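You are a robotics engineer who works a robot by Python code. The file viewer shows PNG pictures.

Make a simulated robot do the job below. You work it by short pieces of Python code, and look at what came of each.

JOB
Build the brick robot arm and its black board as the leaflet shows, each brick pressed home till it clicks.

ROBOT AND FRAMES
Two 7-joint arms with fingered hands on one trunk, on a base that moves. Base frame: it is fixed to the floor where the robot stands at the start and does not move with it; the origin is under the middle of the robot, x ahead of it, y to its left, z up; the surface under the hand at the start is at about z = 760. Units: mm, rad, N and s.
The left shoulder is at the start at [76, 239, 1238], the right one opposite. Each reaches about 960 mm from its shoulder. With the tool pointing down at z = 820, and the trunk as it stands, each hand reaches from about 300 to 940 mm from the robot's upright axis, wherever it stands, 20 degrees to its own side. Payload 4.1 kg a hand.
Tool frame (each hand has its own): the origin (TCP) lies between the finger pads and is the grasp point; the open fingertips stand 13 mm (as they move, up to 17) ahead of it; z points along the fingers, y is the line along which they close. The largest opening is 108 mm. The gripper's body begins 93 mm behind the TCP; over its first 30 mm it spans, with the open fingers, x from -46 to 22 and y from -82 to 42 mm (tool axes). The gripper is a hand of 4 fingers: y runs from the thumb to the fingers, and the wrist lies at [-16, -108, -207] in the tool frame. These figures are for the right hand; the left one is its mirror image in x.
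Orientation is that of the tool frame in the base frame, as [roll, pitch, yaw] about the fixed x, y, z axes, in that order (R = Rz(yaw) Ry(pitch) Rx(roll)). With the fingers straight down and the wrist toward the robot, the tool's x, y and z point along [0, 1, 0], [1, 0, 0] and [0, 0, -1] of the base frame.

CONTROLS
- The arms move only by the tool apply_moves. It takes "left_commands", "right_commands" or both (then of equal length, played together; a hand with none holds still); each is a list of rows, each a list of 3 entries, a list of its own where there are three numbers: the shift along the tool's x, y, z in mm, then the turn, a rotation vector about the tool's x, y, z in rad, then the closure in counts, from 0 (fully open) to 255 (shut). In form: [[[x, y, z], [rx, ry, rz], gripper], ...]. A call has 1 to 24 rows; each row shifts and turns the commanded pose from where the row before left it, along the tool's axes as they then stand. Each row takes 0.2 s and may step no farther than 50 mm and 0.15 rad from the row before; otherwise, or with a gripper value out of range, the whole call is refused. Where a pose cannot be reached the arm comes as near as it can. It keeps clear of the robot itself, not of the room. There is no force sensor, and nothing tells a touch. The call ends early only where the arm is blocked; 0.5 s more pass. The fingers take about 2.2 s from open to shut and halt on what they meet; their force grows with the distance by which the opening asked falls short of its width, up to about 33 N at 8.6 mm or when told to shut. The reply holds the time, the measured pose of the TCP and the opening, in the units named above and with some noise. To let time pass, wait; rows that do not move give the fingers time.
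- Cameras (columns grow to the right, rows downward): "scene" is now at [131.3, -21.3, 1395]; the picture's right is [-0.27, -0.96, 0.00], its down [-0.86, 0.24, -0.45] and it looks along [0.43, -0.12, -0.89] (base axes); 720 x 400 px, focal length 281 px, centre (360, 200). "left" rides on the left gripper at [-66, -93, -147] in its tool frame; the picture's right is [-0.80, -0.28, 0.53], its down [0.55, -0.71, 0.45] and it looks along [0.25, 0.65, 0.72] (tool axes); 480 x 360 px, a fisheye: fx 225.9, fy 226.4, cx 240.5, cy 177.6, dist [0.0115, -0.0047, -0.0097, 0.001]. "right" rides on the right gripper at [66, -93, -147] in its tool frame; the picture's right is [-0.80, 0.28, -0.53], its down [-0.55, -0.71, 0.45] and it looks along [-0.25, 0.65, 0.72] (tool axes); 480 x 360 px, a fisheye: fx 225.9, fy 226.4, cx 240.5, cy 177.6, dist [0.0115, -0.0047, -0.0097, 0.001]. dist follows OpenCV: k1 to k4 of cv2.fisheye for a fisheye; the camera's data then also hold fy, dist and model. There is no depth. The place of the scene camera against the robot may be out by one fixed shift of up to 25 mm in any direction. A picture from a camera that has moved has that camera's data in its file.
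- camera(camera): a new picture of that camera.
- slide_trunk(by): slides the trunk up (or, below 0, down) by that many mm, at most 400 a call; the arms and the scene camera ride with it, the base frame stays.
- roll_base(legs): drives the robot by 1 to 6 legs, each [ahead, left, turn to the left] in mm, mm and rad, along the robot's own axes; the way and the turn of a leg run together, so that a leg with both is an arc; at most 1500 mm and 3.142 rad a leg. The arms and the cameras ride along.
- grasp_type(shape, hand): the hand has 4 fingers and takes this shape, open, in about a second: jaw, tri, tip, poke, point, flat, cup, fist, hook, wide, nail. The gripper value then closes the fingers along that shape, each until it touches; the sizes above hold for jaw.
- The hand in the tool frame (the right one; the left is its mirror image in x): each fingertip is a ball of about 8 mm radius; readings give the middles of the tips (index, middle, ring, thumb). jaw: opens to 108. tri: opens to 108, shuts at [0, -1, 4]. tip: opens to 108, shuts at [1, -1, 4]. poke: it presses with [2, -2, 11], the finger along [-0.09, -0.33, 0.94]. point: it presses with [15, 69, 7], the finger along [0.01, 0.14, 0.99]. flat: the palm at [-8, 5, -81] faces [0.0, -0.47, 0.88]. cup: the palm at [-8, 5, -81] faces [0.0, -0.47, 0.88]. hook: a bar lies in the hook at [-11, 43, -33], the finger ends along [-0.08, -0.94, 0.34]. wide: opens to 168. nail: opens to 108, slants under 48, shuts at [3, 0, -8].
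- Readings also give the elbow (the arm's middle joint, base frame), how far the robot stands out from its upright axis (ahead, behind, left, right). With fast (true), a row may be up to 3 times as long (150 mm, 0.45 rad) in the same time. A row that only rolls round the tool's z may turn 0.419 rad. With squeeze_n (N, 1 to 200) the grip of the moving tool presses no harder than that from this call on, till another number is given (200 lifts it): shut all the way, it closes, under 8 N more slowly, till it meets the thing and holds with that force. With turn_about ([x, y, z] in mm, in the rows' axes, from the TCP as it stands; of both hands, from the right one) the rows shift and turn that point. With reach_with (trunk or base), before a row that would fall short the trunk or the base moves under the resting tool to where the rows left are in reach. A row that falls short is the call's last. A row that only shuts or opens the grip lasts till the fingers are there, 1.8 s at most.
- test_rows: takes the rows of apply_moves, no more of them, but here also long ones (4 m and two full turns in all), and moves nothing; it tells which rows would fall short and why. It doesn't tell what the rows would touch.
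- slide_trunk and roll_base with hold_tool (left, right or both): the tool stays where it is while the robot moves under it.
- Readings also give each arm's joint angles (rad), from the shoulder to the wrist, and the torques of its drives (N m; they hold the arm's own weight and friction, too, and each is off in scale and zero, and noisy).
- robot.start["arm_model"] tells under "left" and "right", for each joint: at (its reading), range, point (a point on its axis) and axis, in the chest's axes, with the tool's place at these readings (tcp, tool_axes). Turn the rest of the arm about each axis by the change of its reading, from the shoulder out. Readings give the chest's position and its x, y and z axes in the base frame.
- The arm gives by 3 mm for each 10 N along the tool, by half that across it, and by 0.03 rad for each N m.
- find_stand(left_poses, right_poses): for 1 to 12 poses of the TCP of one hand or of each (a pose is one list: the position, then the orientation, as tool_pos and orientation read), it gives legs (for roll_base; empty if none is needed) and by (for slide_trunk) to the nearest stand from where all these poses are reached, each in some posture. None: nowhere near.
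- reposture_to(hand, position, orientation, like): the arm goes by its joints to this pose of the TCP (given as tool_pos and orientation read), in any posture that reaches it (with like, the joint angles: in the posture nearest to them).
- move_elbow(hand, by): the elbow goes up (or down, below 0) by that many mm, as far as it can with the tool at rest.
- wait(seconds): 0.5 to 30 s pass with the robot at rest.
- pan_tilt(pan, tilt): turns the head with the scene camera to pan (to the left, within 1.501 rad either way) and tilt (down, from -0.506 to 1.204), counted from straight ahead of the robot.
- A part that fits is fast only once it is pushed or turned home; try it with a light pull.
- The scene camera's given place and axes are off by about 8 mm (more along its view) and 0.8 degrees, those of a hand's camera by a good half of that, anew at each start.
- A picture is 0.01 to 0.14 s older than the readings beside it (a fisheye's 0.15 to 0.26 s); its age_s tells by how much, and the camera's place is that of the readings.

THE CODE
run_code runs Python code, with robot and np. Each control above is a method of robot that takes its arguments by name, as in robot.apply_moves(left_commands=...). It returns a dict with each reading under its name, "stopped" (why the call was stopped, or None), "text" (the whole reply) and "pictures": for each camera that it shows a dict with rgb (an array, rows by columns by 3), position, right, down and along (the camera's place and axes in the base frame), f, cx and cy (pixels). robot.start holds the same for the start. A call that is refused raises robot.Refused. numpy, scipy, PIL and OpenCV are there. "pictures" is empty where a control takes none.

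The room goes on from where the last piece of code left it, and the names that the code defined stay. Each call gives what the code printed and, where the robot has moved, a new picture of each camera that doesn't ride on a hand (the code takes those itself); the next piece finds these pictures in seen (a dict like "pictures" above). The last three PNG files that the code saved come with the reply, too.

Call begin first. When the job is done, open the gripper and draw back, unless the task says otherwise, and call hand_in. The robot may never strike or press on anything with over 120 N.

Request:
begin()

```text
The code runs in /workdir/runs/start0.
time_s: 0.0
left_tool_pos: [517.1, 309.8, 953.0]
left_orientation: [-3.139, 0.0, 1.571]
left_finger_gap: 107.8
left_shape: jaw
left_fingertips: [[-8.9, 60.4, 3.8], [9.4, 61.9, 3.5], [28.7, 62.5, 0.9], [7.4, -61.3, 2.3]]
left_joint angles: [0.293, 0.134, 0.091, 2.36, 0.127, -1.997, 0.091]
left_joint torques: [11.48, 5.01, 0.47, 3.98, -0.33, 0.94, 0.02]
left_elbow: [216.2, 284.8, 884.8]
right_tool_pos: [537.1, -134.2, 1082.6]
right_orientation: [-3.14, 0.0, 1.571]
right_finger_gap: 107.8
right_shape: jaw
right_fingertips: [[8.7, 60.4, 3.8], [-9.9, 61.5, 4.2], [-28.4, 62.4, 0.1], [-7.0, -60.9, 2.2]]
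right_joint angles: [1.246, 1.005, -0.862, 2.152, -2.094, 1.667, -1.859]
right_joint torques: [20.74, 6.15, 9.0, -1.08, 0.23, -0.24, 0.16]
right_elbow: [389.9, -478.5, 1246.0]
trunk travel left (down, up): [-744.0, 196.0]
robot x, y, heading: [-2.9, -0.0, -0.003]
stands out: [619.0, 289.0, 365.0, 553.0]
chest position: [3.5, -0.7, 1236.6]
chest axes: [[1.0, 0.0, -0.0036], [0.0, 1.0, 0.0002], [0.0036, -0.0002, 1.0]]
head pan, tilt: [-0.269, 1.101]
at 0 s; pictures: scene
```

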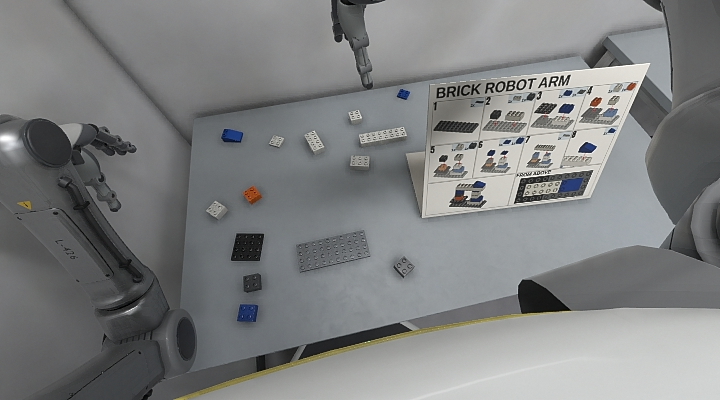

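```python
from PIL import Image
import cv2
print(robot.start.keys())
print(robot.start['text'])
print(robot.start['arm_model'])
def save(p,name,scale=2):
    im=Image.fromarray(p['rgb']); im=im.resize((int(im.width*scale),int(im.height*scale)),Image.LANCZOS); im.save(name)
for c in ['scene','left','right']:
    r=robot.camera(camera=c)
    p=r['pictures'][c]
    print({k:v for k,v in p.items() if k!='rgb'})
    save(p,c+'.png',2.5 if c=='scene' else 2)
```

```text
dict_keys(['stopped', 'text', 'time_s', 'left_tool_pos', 'left_orientation', 'left_finger_gap', 'left_shape', 'left_fingertips', 'left_joint angles', 'left_joint torques', 'left_elbow', 'right_tool_pos', 'right_orientation', 'right_finger_gap', 'right_shape', 'right_fingertips', 'right_joint angles', 'right_joint torques', 'right_elbow', 'trunk travel left (down, up)', 'robot x, y, heading', 'stands out', 'chest position', 'chest axes', 'head pan, tilt', 'pictures', 'arm_model'])
time_s: 0.0
left_tool_pos: [517.1, 309.8, 953.0]
left_orientation: [-3.139, 0.0, 1.571]
left_finger_gap: 107.8
left_shape: jaw
left_fingertips: [[-8.9, 60.4, 3.8], [9.4, 61.9, 3.5], [28.7, 62.5, 0.9], [7.4, -61.3, 2.3]]
left_joint angles: [0.293, 0.134, 0.091, 2.36, 0.127, -1.997, 0.091]
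left_joint torques: [11.48, 5.01, 0.47, 3.98, -0.33, 0.94, 0.02]
left_elbow: [216.2, 284.8, 884.8]
right_tool_pos: [537.1, -134.2, 1082.6]
right_orientation: [-3.14, 0.0, 1.571]
right_finger_gap: 107.8
right_shape: jaw
right_fingertips: [[8.7, 60.4, 3.8], [-9.9, 61.5, 4.2], [-28.4, 62.4, 0.1], [-7.0, -60.9, 2.2]]
right_joint angles: [1.246, 1.005, -0.862, 2.152, -2.094, 1.667, -1.859]
right_joint torques: [20.74, 6.15, 9.0, -1.08, 0.23, -0.24, 0.16]
right_elbow: [389.9, -478.5, 1246.0]
trunk travel left (down, up): [-744.0, 196.0]
robot x, y, heading: [-2.9, -0.0, -0.003]
stands out: [619.0, 289.0, 365.0, 553.0]
chest position: [3.5, -0.7, 1236.6]
chest axes: [[1.0, 0.0, -0.0036], [0.0, 1.0, 0.0002], [0.0036, -0.0002, 1.0]]
head pan, tilt: [-0.269, 1.101]
{'left': {'at': [0.29339, 0.13474, 0.09146, 2.35899, 0.12776, -1.99701, 0.09111], 'range': [[-1.15192, 2.96706], [-0.40143, 2.56563], [-2.56563, 2.56563], [0.03491, 2.51327], [-2.86234, 2.86234], [-2.00713, 2.00713], [-3.00197, 3.00197]], 'point': [[65.6, 165.9, 0.5], [71.9, 239.3, 1.4], [105.0, 253.2, -107.7], [212.5, 286.0, -353.0], [290.0, 280.1, -274.8], [400.2, 326.5, -73.9], [433.5, 326.5, -117.6]], 'axis': [[0.0011, -0.9554, -0.2953], [0.9563, -0.0854, 0.2797], [-0.2886, -0.1217, 0.9497], [0.0405, -0.9926, -0.1149], [-0.4699, 0.0826, -0.8789], [-0.0722, -0.9959, -0.055], [-0.6068, 0.0001, 0.7949]], 'slides': [False, False, False, False, False, False, False], 'tcp': [509.7, 310.3, -280.2], 'tool_axes': [[-0.0001, 1.0, -0.0002], [1.0, 0.0001, 0.0062], [0.0062, -0.0002, -1.0]]}, 'right': {'at': [1.24582, 1.00479, -0.86132, 2.15129, -2.09387, 1.66679, -1.85912], 'range': [[-1.15192, 2.96706], [-0.40143, 2.56563], [-2.56563, 2.56563], [0.03491, 2.51327], [-2.86234, 2.86234], [-2.00713, 2.00713], [-3.00197, 3.00197]],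 'point': [[65.6, -165.4, 0.6], [86.1, -234.6, 14.8], [169.1, -313.9, 10.4], [383.8, -477.4, 8.8], [432.1, -382.9, 38.6], [419.8, -150.1, 56.3], [453.2, -150.1, 12.6]], 'axis': [[-0.0011, -0.9553, 0.2957], [-0.316, -0.2803, -0.9064], [0.722, -0.6909, -0.0381], [-0.1612, -0.2215, 0.9618], [0.1666, 0.9544, 0.2477], [-0.7622, 0.2841, -0.5817], [0.6067, -0.0001, -0.795]], 'slides': [False, False, False, False, False, False, False], 'tcp': [529.3, -134.0, -150.0], 'tool_axes': [[-0.0002, 1.0, -0.0003], [1.0, 0.0002, 0.0061], [0.0061, -0.0003, -1.0]]}}
{'position': array([ 131.3,  -21.3, 1395. ]), 'right': array([-2.657e-01, -9.641e-01,  7.000e-04]), 'down': array([-0.8611,  0.2369, -0.45  ]), 'along': array([ 0.4336, -0.1202, -0.8931]), 'f': 281.0, 'cx': 360.0, 'cy': 200.0, 'age_s': 0.043}
{'position': array([ 424.3,  244.1, 1100.2]), 'right': array([-0.2834, -0.7976, -0.5325]), 'down': array([-0.7065,  0.5492, -0.4465]), 'along': array([ 0.6485,  0.2497, -0.7191]), 'f': 225.9, 'cx': 240.5, 'cy': 177.6, 'fy': 226.4, 'dist': array([ 0.0115, -0.0047, -0.0097,  0.001 ]), 'model': 'fisheye', 'age_s': 0.25}
{'position': array([ 444.2,  -68.7, 1231.3]), 'right': array([ 0.285 , -0.7973,  0.532 ]), 'down': array([-0.7054, -0.5503, -0.447 ]), 'along': array([ 0.6491, -0.2479, -0.7192]), 'f': 225.9, 'cx': 240.5, 'cy': 177.6, 'fy': 226.4, 'dist': array([ 0.0115, -0.0047, -0.0097,  0.001 ]), 'model': 'fisheye', 'age_s': 0.187}
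at 0 s; pictures: scene.png, left.png, right.png
```

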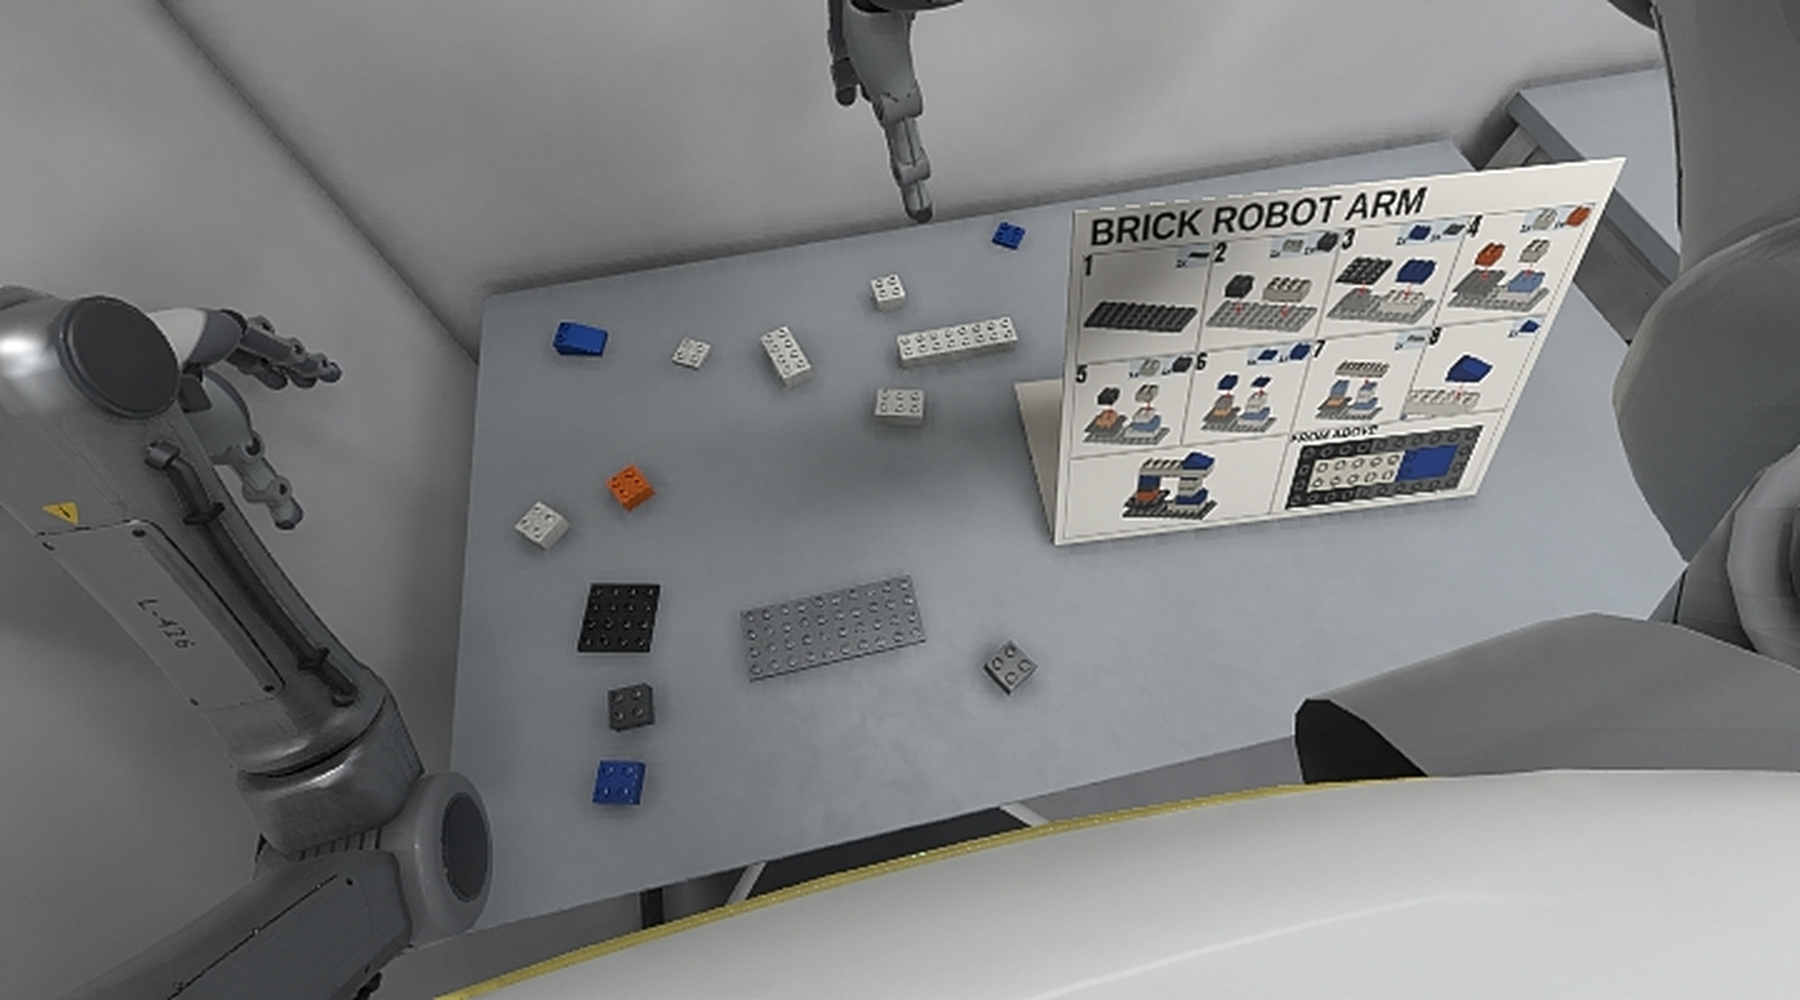

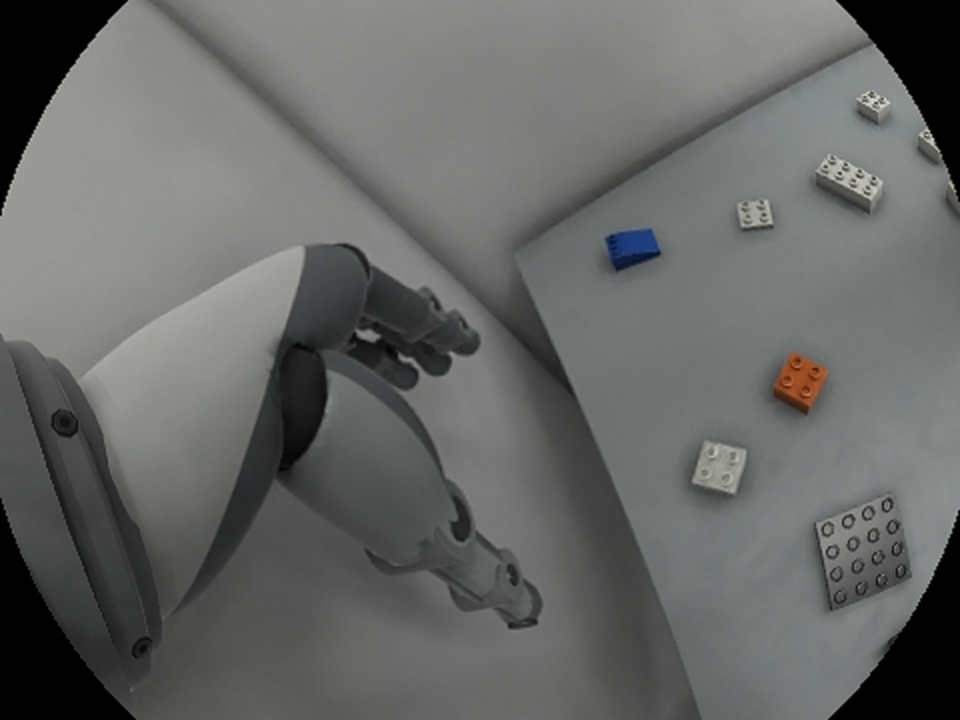

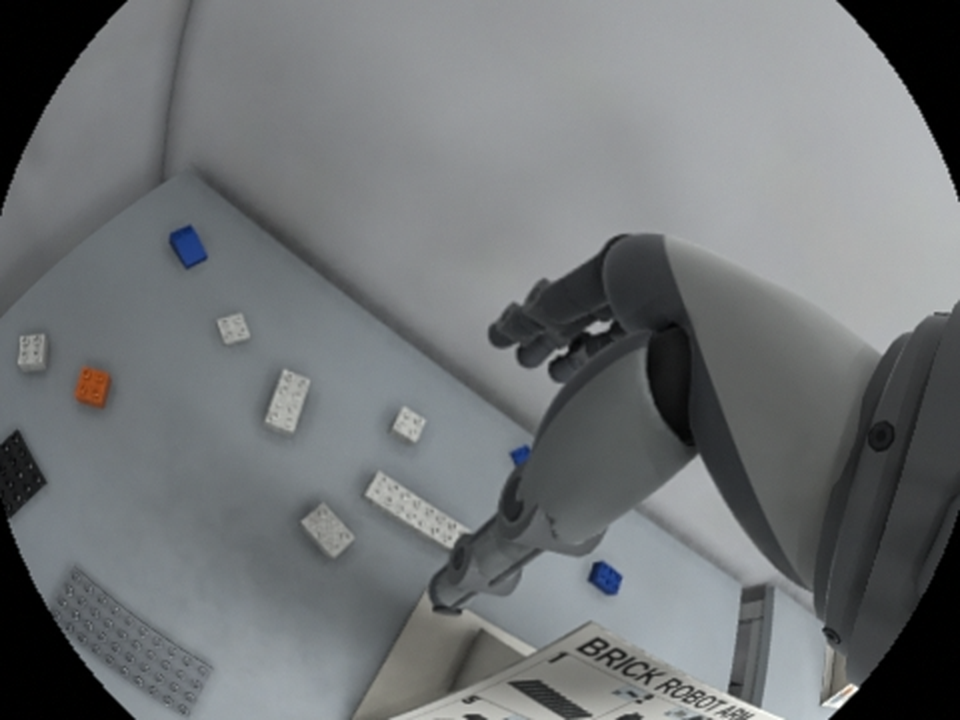

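```python
from scipy.spatial.transform import Rotation as Rot
import time, pickle
np.set_printoptions(precision=2,suppress=True,linewidth=160)
def ray(p,u,v):
    if p.get('model')=='fisheye':
        x=(u-p['cx'])/p['f']; y=(v-p['cy'])/p['fy']
        td=np.hypot(x,y); th=td; k=p['dist']
        for _ in range(10):
            th=td/(1+k[0]*th**2+k[1]*th**4+k[2]*th**6+k[3]*th**8)
        s=np.sin(th)/max(td,1e-9)
        d=np.array([x*s,y*s,np.cos(th)])
    else:
        d=np.array([(u-p['cx'])/p['f'],(v-p['cy'])/p['f'],1.]); d/=np.linalg.norm(d)
    return d[0]*p['right']+d[1]*p['down']+d[2]*p['along']
def onz(p,u,v,z):
    d=ray(p,u,v); o=p['position']; return o+d*(z-o[2])/d[2]
def proj(p,P):
    P=np.asarray(P,float); Q=P-p['position']
    x=Q@p['right']; y=Q@p['down']; z=Q@p['along']
    if p.get('model')=='fisheye':
        r=np.hypot(x,y); th=np.arctan2(r,z); k=p['dist']
        td=th*(1+k[0]*th**2+k[1]*th**4+k[2]*th**6+k[3]*th**8)
        s=td/np.maximum(r,1e-9)
        return np.stack([p['cx']+p['f']*x*s,p['cy']+p['fy']*y*s],-1)
    return np.stack([p['cx']+p['f']*x/z,p['cy']+p['f']*y/z],-1)
S0=robot.camera(camera='scene')['pictures']['scene']
pts={'base TL':(741,608),'base TR':(911,575),'base BR':(928,643),'base BL':(751,682),'leaf BL':(1056,545),'leaf BR':(1477,494),'leaf foot':(1015,383),'tab TL':(487,296),'tab TR':(1450,141),'tab BL':(440,940),'tab near':(1290,738),
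'slope':(580,340),'wplate':(691,353),'w2x4':(785,358),'w2x2':(887,294),'w2x8':(956,344),'w2x3':(899,408),'bplate':(1008,237),'orange':(631,490),'w2x2b':(542,527),'black':(618,618),'dg':(631,706),'blue':(619,782),'grey':(1009,667)}
for k,(u,v) in pts.items(): print(k,onz(S0,u/2.5,v/2.5,760))
im=Image.fromarray(S0['rgb']).crop((410,55,660,225)); im.resize((1500,1020),Image.BICUBIC).save('leaf.png')
```

```text
base TL [369.71  67.39 760.  ]
base TR [359.02 -95.52 760.  ]
base BR [291.05 -92.5  760.  ]
base BL [299.11  70.29 760.  ]
leaf BL [ 351.36 -241.14  760.  ]
leaf BR [ 290.44 -674.45  760.  ]
leaf foot [ 545.44 -267.74  760.  ]
tab TL [830.42 293.19 760.  ]
tab TR [ 769.21 -975.9   760.  ]
tab BL [168.17 334.97 760.  ]
tab near [ 127.87 -370.75  760.  ]
slope [734.05 191.46 760.  ]
wplate [681.83  71.71 760.  ]
w2x4 [646.7  -29.42 760.  ]
w2x2 [ 707.79 -164.65  760.  ]
w2x8 [ 614.6  -221.19  760.  ]
w2x3 [ 547.51 -135.37  760.  ]
bplate [ 758.07 -334.28  760.  ]
orange [523.34 154.53 760.  ]
w2x2b [504.95 243.8  760.  ]
black [390.56 179.63 760.  ]
dg [306.46 175.91 760.  ]
blue [246.13 191.86 760.  ]
grey [ 250.48 -156.86  760.  ]
at 0 s; pictures: leaf.png
```

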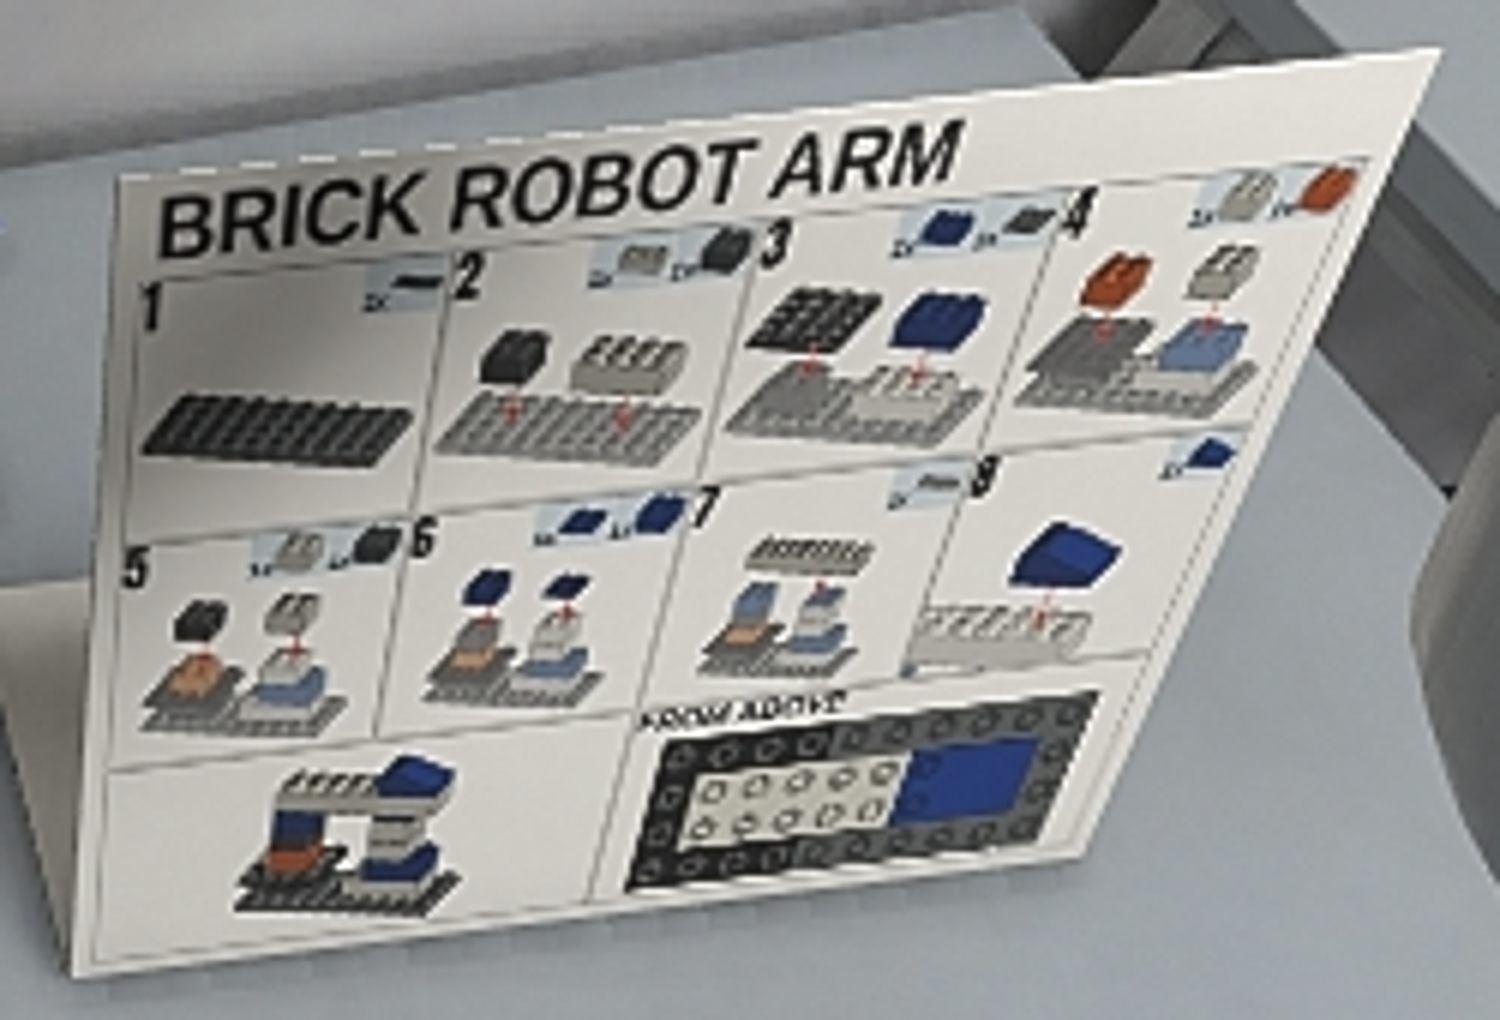

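```python
BL=onz(S0,1056/2.5,545/2.5,760); BR=onz(S0,1477/2.5,494/2.5,760)
e=(BR-BL); W=np.linalg.norm(e); e/=W; b=np.array([-e[1],e[0],0]); print(W,e,b)
for P0,(u,v) in [(BL,(1074,210)),(BR,(1626,158))]:
    d=ray(S0,u/2.5,v/2.5); o=S0['position']; t=((P0-o)@e)/(d@e); P=o+t*d; print(P,(P-P0)@b,(P-P0)[2])
def Rof(o): return Rot.from_euler('xyz',o).as_matrix()
def eul(R): return Rot.from_matrix(R).as_euler('xyz')
ST={'last':robot.start}
CMD={h:[np.array(robot.start[h+'_tool_pos']),Rof(robot.start[h+'_orientation']),0] for h in ['left','right']}
def meas(h,r=None):
    r=r or ST['last']; return np.array(r[h+'_tool_pos'],float),Rof(r[h+'_orientation'])
def Rdown(yaw=0.):
    # yaw=0: fingers down, tool y along base +x
    return Rot.from_euler('z',yaw).as_matrix()@np.array([[0,1,0],[1,0,0],[0,0,-1.]])
def mkrows(p0,R0,p1,R1,g,step=40,rstep=0.12):
    rv=Rot.from_matrix(R0.T@R1).as_rotvec()
    n=int(max(1,np.ceil(np.linalg.norm(p1-p0)/step),np.ceil(np.linalg.norm(rv)/rstep)))
    rows=[];R=R0.copy(); dR=Rot.from_rotvec(rv/n).as_matrix()
    for i in range(n):
        rows.append([[float(x) for x in R.T@((p1-p0)/n)],[float(x) for x in rv/n],int(g)]); R=R@dR
    return rows
CAMR={'right':np.array([[-0.80,0.28,-0.53],[-0.55,-0.71,0.45],[-0.25,0.65,0.72]]).T,'left':np.array([[-0.80,-0.28,0.53],[0.55,-0.71,0.45],[0.25,0.65,0.72]]).T}
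CAMP={'right':np.array([66,-93,-147.]),'left':np.array([-66,-93,-147.])}
print(robot.find_stand(right_poses=[[330,-450,1000,-3.14,0,1.571]])['text'])
p0,R0=meas('right')
for tgt in [[330,-450,1080],[280,-450,950],[250,-500,880]]:
    print(robot.test_rows(right_commands=mkrows(p0,R0,np.array(tgt,float),Rdown(0),0))['text'])
```

```text
437.5783484035712 [-0.14 -0.99  0.  ] [ 0.99 -0.14  0.  ]
[ 516.03 -264.29 1018.83] 166.29580475278937 258.8293628206254
[ 448.3  -696.65 1025.88] 159.4035079970646 265.88089207752864
legs: []
by: 0.0
every row is in reach
right fingertips at the last pose, as now bent (base frame): [[390.0, -441.0, 1076.0], [391.0, -460.0, 1076.0], [391.0, -478.0, 1080.0], [268.0, -457.0, 1078.0]]
every row is in reach
right fingertips at the last pose, as now bent (base frame): [[340.0, -441.0, 946.0], [341.0, -460.0, 946.0], [341.0, -478.0, 950.0], [218.0, -457.0, 948.0]]
right hand would fall short: row 9 (row 9: joint 4 at its end (1 is at the shoulder); short by 35.0 mm and 0.0 rad; another posture of the arm reaches the last pose; with reach_with the robot looks for a place from which the rows are in reach)
right fingertips at the last pose, as now bent (base frame): [[310.0, -491.0, 876.0], [311.0, -510.0, 876.0], [311.0, -528.0, 880.0], [188.0, -507.0, 878.0]]
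at 0 s; pictures: scene
```

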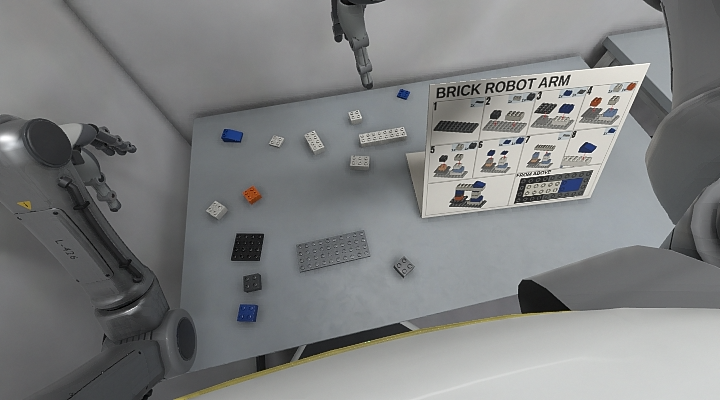

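```python
def call(**kw):
    r=robot.apply_moves(**kw); ST['last']=r
    if r['stopped']: print('STOPPED:',r['stopped']); print(r['text'][:600])
    return r
def move(h,p=None,R=None,g=None,step=40,rstep=0.12,hold=0,verbose=True,**kw):
    p0,R0,g0=CMD[h]
    p=p0 if p is None else np.array(p,float); R=R0 if R is None else R; g=g0 if g is None else g
    rows=mkrows(p0,R0,p,R,g,step,rstep)+[[[0,0,0],[0,0,0],int(g)]]*hold
    for i in range(0,len(rows),24):
        r=call(**{h+'_commands':rows[i:i+24]},**kw)
        if r['stopped']:
            CMD[h]=[*meas(h),g]; return r
    CMD[h]=[p.copy(),R.copy(),g]
    pm,Rm=meas(h)
    if verbose: print(h,'at',pm,'err',pm-p,'rot',Rot.from_matrix(Rm@R.T).as_rotvec()*1000,'gap',r[h+'_finger_gap'],'t',r['time_s'])
    return r
def test(h,p,R):
    p0,R0,g=CMD[h]
    return robot.test_rows(**{h+'_commands':mkrows(p0,R0,np.array(p,float),R,g,400,0.5)})['text']
def cam(c):
    r=robot.camera(camera=c); p=r['pictures'][c]; p['reply']={k:v for k,v in r.items() if k!='pictures'}; return p
up=b*163+np.array([0,0,262.]); HL=np.linalg.norm(up); up/=HL
nL=np.cross(e,up); print(nL)
def rectplane(p,O,ex,ey,w,h,s,img=None,interp=cv2.INTER_CUBIC):
    X,Y=np.meshgrid(np.arange(int(w*s))/s,np.arange(int(h*s))/s)
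    P=O+X[...,None]*ex+Y[...,None]*ey
    uv=proj(p,P).astype(np.float32)
    return cv2.remap(p['rgb'] if img is None else img,uv[...,0],uv[...,1],interp)
def leafview(p,name,s=3.5): Image.fromarray(rectplane(p,BL+up*(HL+10)-e*10,e,-up,W+20,HL+20,s)).save(name)
move('right',[400,-200,1100],g=0)
move('right',[290,-420,1080])
move('right',[290,-450,960])
p=cam('right'); save(p,'right.png'); leafview(p,'leaf.png')
print(ST['last']['text'])
```

```text
[-0.84  0.12  0.53]
right at [ 416.9 -194.  1099.2] err [16.9  6.  -0.8] rot [1. 0. 0.] gap 107.8 t 1.6
right at [ 414.1 -197.9 1098.3] err [124.1 222.1  18.3] rot [0. 0. 0.] gap 107.8 t 3.0
right at [ 414.6 -200.9 1088.9] err [124.6 249.1 128.9] rot [ 3.    9.   -0.99] gap 107.8 t 3.7
time_s: 3.7
left_tool_pos: [517.0, 309.7, 953.3]
left_orientation: [-3.139, 0.0, 1.571]
left_finger_gap: 107.8
left_shape: jaw
left_fingertips: [[-8.9, 60.4, 3.8], [9.4, 61.9, 3.5], [28.7, 62.5, 0.9], [7.4, -61.3, 2.3]]
left_joint angles: [0.304, 0.136, 0.094, 2.36, 0.129, -2.009, 0.093]
left_joint torques: [11.17, 4.79, 1.07, 4.73, -0.35, 1.13, 0.14]
left_elbow: [217.6, 284.4, 881.0]
right_tool_pos: [414.6, -200.9, 1088.9]
right_orientation: [-3.131, -0.003, 1.57]
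right_finger_gap: 107.8
right_shape: jaw
right_fingertips: [[8.7, 60.4, 3.8], [-9.9, 61.5, 4.2], [-28.4, 62.4, 0.1], [-7.0, -60.9, 2.2]]
right_joint angles: [0.895, 1.018, -0.321, 2.515, -1.974, 2.011, -1.878]
right_joint torques: [16.18, 8.14, 5.66, -2.15, 0.16, -0.22, 0.21]
right_elbow: [336.1, -516.6, 1159.3]
right hand out of reach, approached as far as the arm can: row 1 (row 1: joint 4, 6 at its end (1 is at the shoulder); short by 22.0 mm and 0.0 rad)
right joints allow a turn about the tool's z of: [5.236, -0.873]
trunk travel left (down, up): [-744.0, 196.0]
robot x, y, heading: [-2.9, -0.0, -0.003]
stands out: [598.0, 289.0, 365.0, 599.0]
chest position: [3.8, -1.2, 1233.3]
chest axes: [[1.0, 0.0, -0.0031], [0.0, 1.0, 0.0004], [0.0031, -0.0004, 1.0]]
head pan, tilt: [-0.269, 1.101]
at 4 s; pictures: scene, right.png, leaf.png
```

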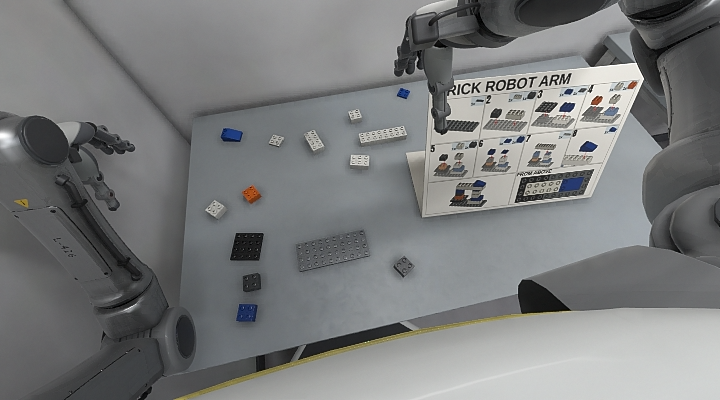

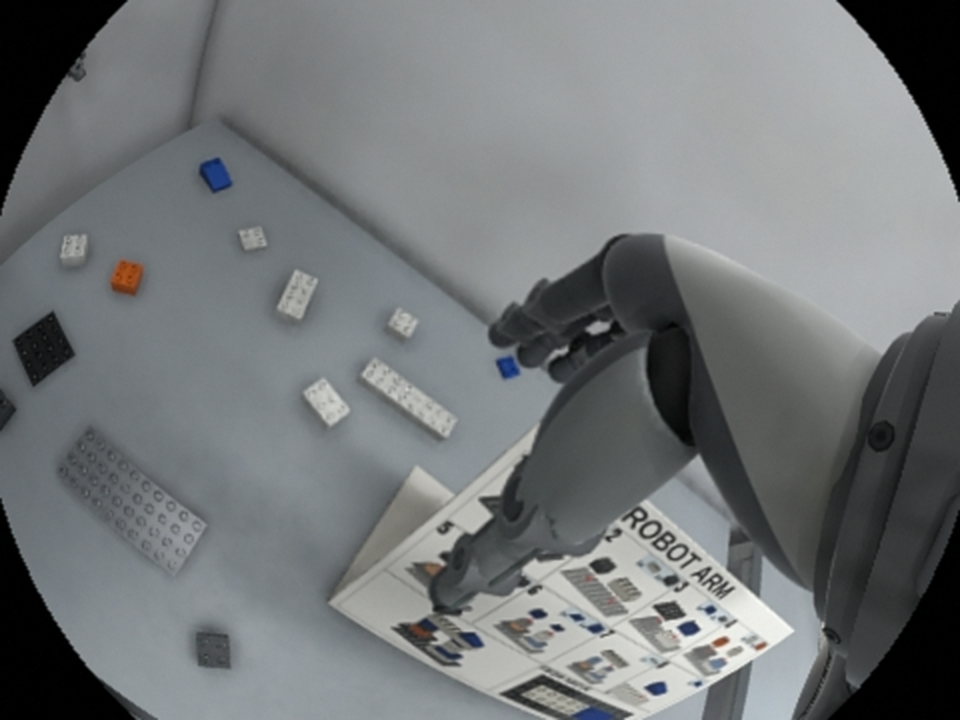

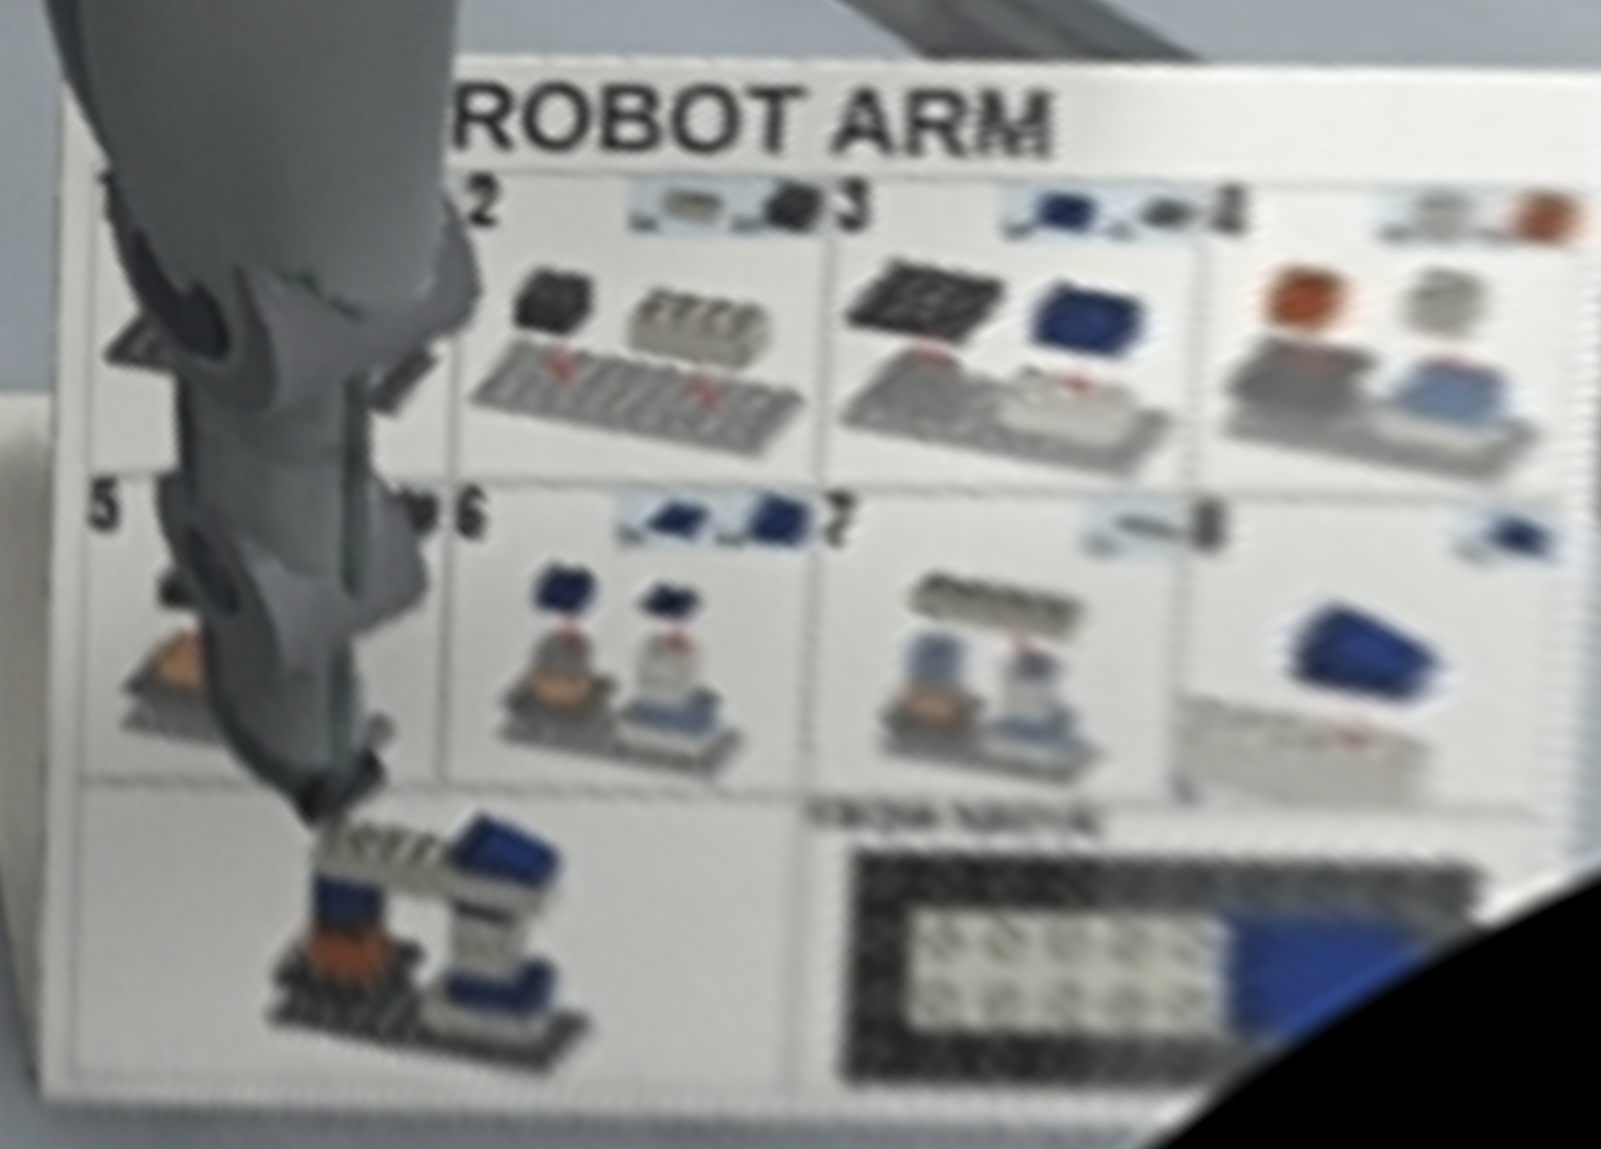

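```python
from scipy.optimize import least_squares
AM=robot.start['arm_model']
def fk(h,q,full=False):
    m=AM[h]; T=np.eye(4); pts=[]
    for i in range(7):
        a=np.array(m['axis'][i]); a/=np.linalg.norm(a); pt=np.array(m['point'][i])
        pts.append((T[:3,:3]@pt+T[:3,3],T[:3,:3]@a))
        R=Rot.from_rotvec(a*(q[i]-m['at'][i])).as_matrix(); Ti=np.eye(4); Ti[:3,:3]=R; Ti[:3,3]=pt-R@pt; T=T@Ti
    p=T[:3,:3]@np.array(m['tcp'])+T[:3,3]; R=T[:3,:3]@np.array(m['tool_axes']).T
    return (p,R,pts) if full else (p,R)
def chest(r=None):
    r=r or ST['last']; return np.array(r['chest position']),np.array(r['chest axes']).T
c,C=chest(); 
for h in ['left','right']:
    p,R=fk(h,ST['last'][h+'_joint angles']); print(c+C@p,meas(h)[0],eul(C@R))
def ik(h,p,R,q0,c=None,C=None,wreg=3.):
    if c is None: c,C=chest()
    rg=np.array(AM[h]['range']); mid=rg.mean(1); hw=(rg[:,1]-rg[:,0])/2
    def f(q):
        pp,RR=fk(h,q)
        return np.r_[c+C@pp-p,300*Rot.from_matrix((C@RR)@R.T).as_rotvec(),wreg*((q-mid)/hw)**5]
    s=least_squares(f,np.clip(q0,rg[:,0]+1e-3,rg[:,1]-1e-3),bounds=(rg[:,0],rg[:,1]),max_nfev=60)
    q=s.x; return q,np.linalg.norm(s.fun[:6]),np.min(np.minimum(q-rg[:,0],rg[:,1]-q))
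def sync():
    for h in CMD: CMD[h][0],CMD[h][1]=meas(h)
sync()
def call(**kw):
    r=robot.apply_moves(**kw); ST['last']=r
    odd=[l for l in r['text'].split('\n') if ('short' in l or 'reach' in l or 'block' in l)]
    r['bad']=bool(r['stopped'] or odd)
    if r['bad']: print('STOPPED:',r['stopped'],odd)
    return r
def move(h,p=None,R=None,g=None,step=40,rstep=0.12,hold=0,verbose=True,**kw):
    p0,R0,g0=CMD[h]
    p=p0 if p is None else np.array(p,float); R=R0 if R is None else R; g=g0 if g is None else g
    rows=mkrows(p0,R0,p,R,g,step,rstep)+[[[0,0,0],[0,0,0],int(g)]]*hold
    for i in range(0,len(rows),24):
        r=call(**{h+'_commands':rows[i:i+24]},**kw)
        if r['bad']:
            CMD[h]=[*meas(h),g]; raise RuntimeError('move fell short at %s'%meas(h)[0])
    CMD[h]=[p.copy(),R.copy(),g]
    pm,Rm=meas(h)
    if verbose: print(h,'at',pm,'err',pm-p,'rot',Rot.from_matrix(Rm@R.T).as_rotvec()*1000,'gap',r[h+'_finger_gap'],'t',r['time_s'])
    return r
ims=[]
for pan,tilt in [(1.5,0.7),(-1.5,0.7),(0,0.5),(0,1.2)]:
    ST['last']=robot.pan_tilt(pan=pan,tilt=tilt); ims.append(cam('scene')['rgb'])
Image.fromarray(np.vstack([np.hstack(ims[:2]),np.hstack(ims[2:])])).save('room.png')
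```

```text
[513.38 309.06 955.32] [517.  309.7 953.3] [3.14 0.   1.57]
[ 410.93 -201.9  1091.1 ] [ 414.6 -200.9 1088.9] [-3.13 -0.    1.57]
at 12 s; pictures: scene, room.png
```

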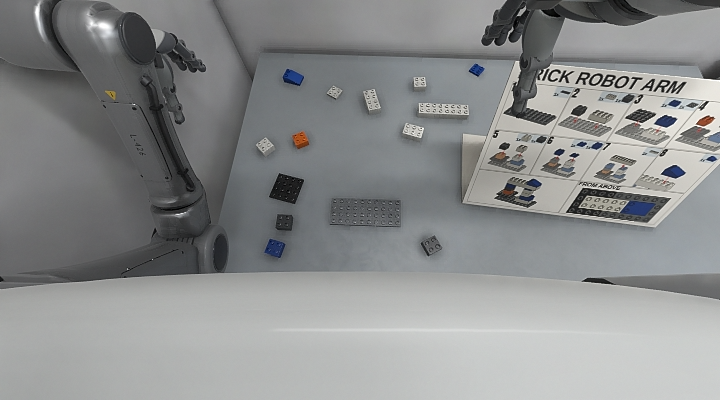

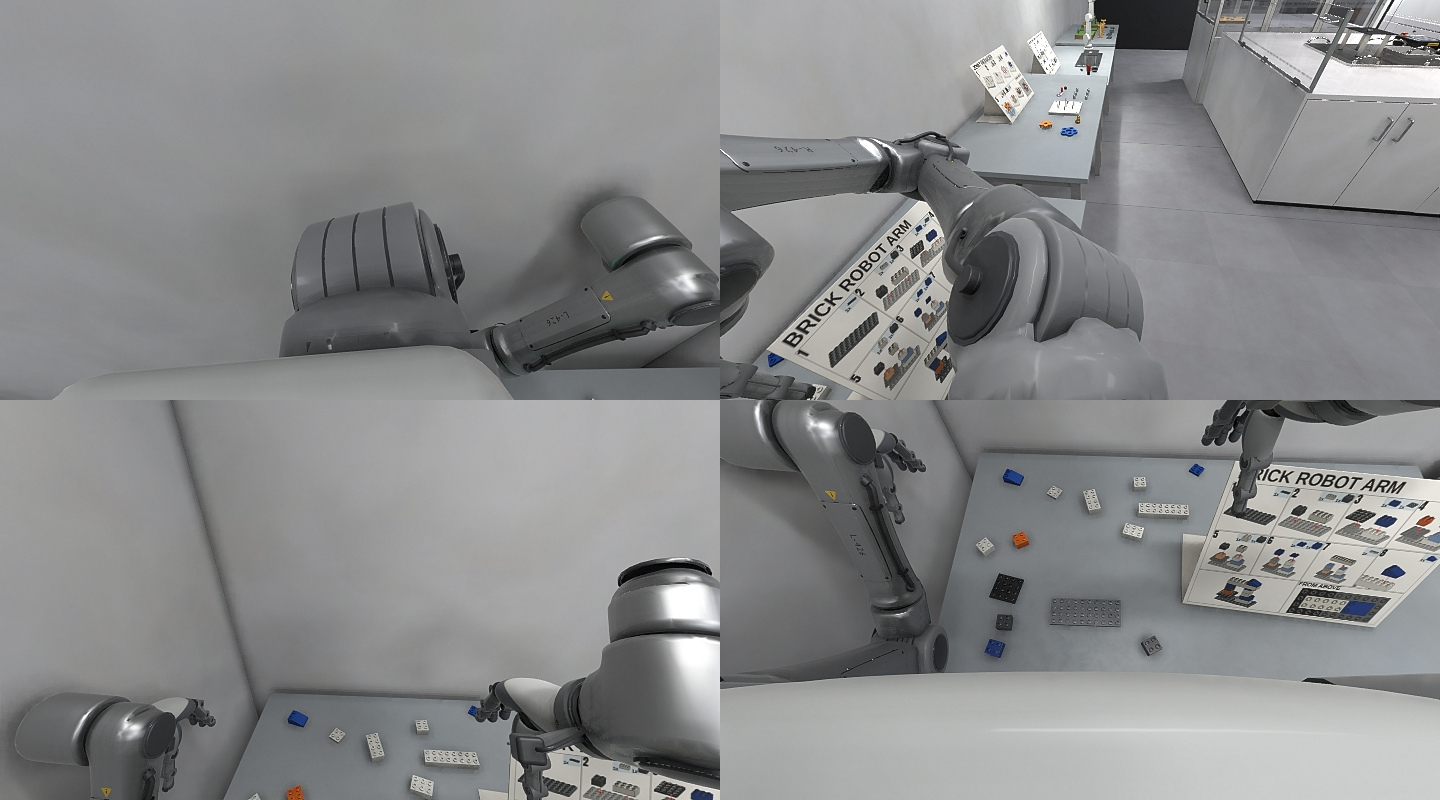

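```python
L0=cam('left')
def vline(p,uvs):
    A=[]
    for u,v in uvs:
        d=ray(p,u,v); A.append(d[:2]/np.linalg.norm(d[:2]))
    return p['position'][:2],np.mean(A,0),A
o1,d1,A=vline(S0,[(160/2.5,0),(478/2.5,362/2.5)]); print(A)
o2,d2,A=vline(L0,[(145/2,0),(572/2,395/2)]); print(A)
t=np.linalg.solve(np.c_[d1,-d2],o2-o1); print('corner',o1+t[0]*d1)
def roll(legs,**kw):
    r=robot.roll_base(legs=legs,**kw); ST['last']=r; sync(); print('base',r['robot x, y, heading'],r['stopped'],'L',r['left_tool_pos'],'R',r['right_tool_pos']); return r
def trunk(by,**kw):
    r=robot.slide_trunk(by=by,**kw); ST['last']=r; sync(); print('chest',r['chest position'],r['stopped'],'L',r['left_tool_pos'],'R',r['right_tool_pos']); return r
r=roll([[-200,0,0]]); print(r['text'])
for tgt in [[290,-420,1080],[290,-450,960],[250,-450,900]]:
    print(test('right',tgt,Rdown(0)))
```

```text
[array([0.88, 0.48]), array([0.88, 0.48])]
[array([0.97, 0.26]), array([0.97, 0.25])]
corner [799.37 342.42]
base [-200.2, -0.3, -0.001] None L [314.6, 310.7, 953.0] R [214.3, -199.0, 1090.1]
time_s: 14.6
left_tool_pos: [314.6, 310.7, 953.0]
left_orientation: [-3.14, 0.0, 1.574]
left_finger_gap: 107.8
left_shape: jaw
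left_fingertips: [[-8.9, 60.4, 3.8], [9.4, 61.9, 3.5], [28.7, 62.5, 0.9], [7.4, -61.3, 2.3]]
left_joint angles: [0.304, 0.136, 0.094, 2.36, 0.129, -2.009, 0.093]
left_joint torques: [11.73, 5.07, 0.47, 4.27, -0.36, 0.93, 0.12]
left_elbow: [14.0, 288.9, 880.2]
right_tool_pos: [214.3, -199.0, 1090.1]
right_orientation: [-3.13, -0.002, 1.573]
right_finger_gap: 107.8
right_shape: jaw
right_fingertips: [[8.7, 60.4, 3.8], [-9.9, 61.5, 4.2], [-28.4, 62.4, 0.1], [-7.0, -60.9, 2.2]]
right_joint angles: [0.897, 1.016, -0.325, 2.515, -1.977, 2.011, -1.878]
right_joint torques: [15.72, 6.97, 5.68, -2.49, 0.22, -0.32, 0.14]
right_elbow: [135.6, -518.0, 1162.0]
trunk travel left (down, up): [-740.0, 200.0]
robot x, y, heading: [-200.2, -0.3, -0.001]
stands out: [599.0, 289.0, 365.0, 599.0]
chest position: [-199.5, -2.1, 1233.3]
chest axes: [[1.0, 0.0029, -0.0034], [-0.0029, 1.0, 0.0005], [0.0034, -0.0005, 1.0]]
head pan, tilt: [-0.002, 1.201]
every row is in reach
right fingertips at the last pose, as now bent (base frame): [[350.0, -412.0, 1075.0], [351.0, -431.0, 1075.0], [351.0, -449.0, 1079.0], [228.0, -428.0, 1077.0]]
every row is in reach
right fingertips at the last pose, as now bent (base frame): [[350.0, -441.0, 955.0], [351.0, -460.0, 955.0], [351.0, -478.0, 959.0], [228.0, -457.0, 957.0]]
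every row is in reach
right fingertips at the last pose, as now bent (base frame): [[311.0, -441.0, 895.0], [312.0, -460.0, 895.0], [312.0, -478.0, 899.0], [189.0, -458.0, 897.0]]
at 15 s; pictures: scene
```

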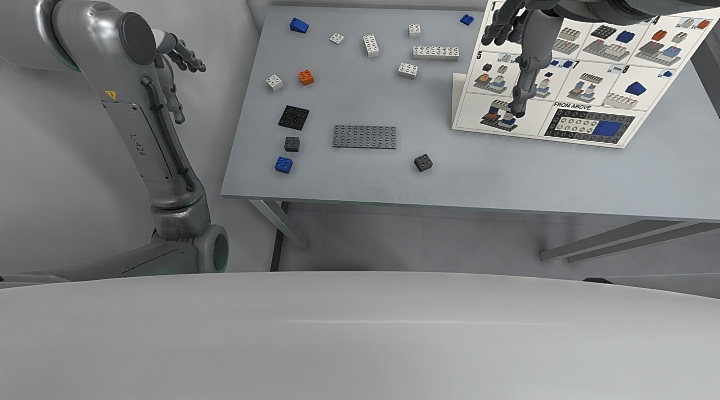

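```python
def camavg(c,n=4):
    ps=[cam(c) for _ in range(n)]
    p=dict(ps[-1]); p['rgb']=np.mean([q['rgb'].astype(float) for q in ps],0).round().astype(np.uint8)
    for k in ['position','right','down','along']: p[k]=np.mean([q[k] for q in ps],0)
    return p
move('right',[290,-420,1080])
move('right',[300,-450,950])
p=camavg('right'); save(p,'right.png'); leafview(p,'leaf.png')
LP=[p]
```

```text
right at [ 289.5 -422.6 1075.5] err [-0.5 -2.6 -4.5] rot [ 4.   -0.99  2.  ] gap 107.8 t 16.2
right at [ 301.7 -450.   947.9] err [ 1.7  0.  -2.1] rot [3.   1.01 3.  ] gap 107.8 t 17.5
at 17 s; pictures: scene, right.png, leaf.png
```

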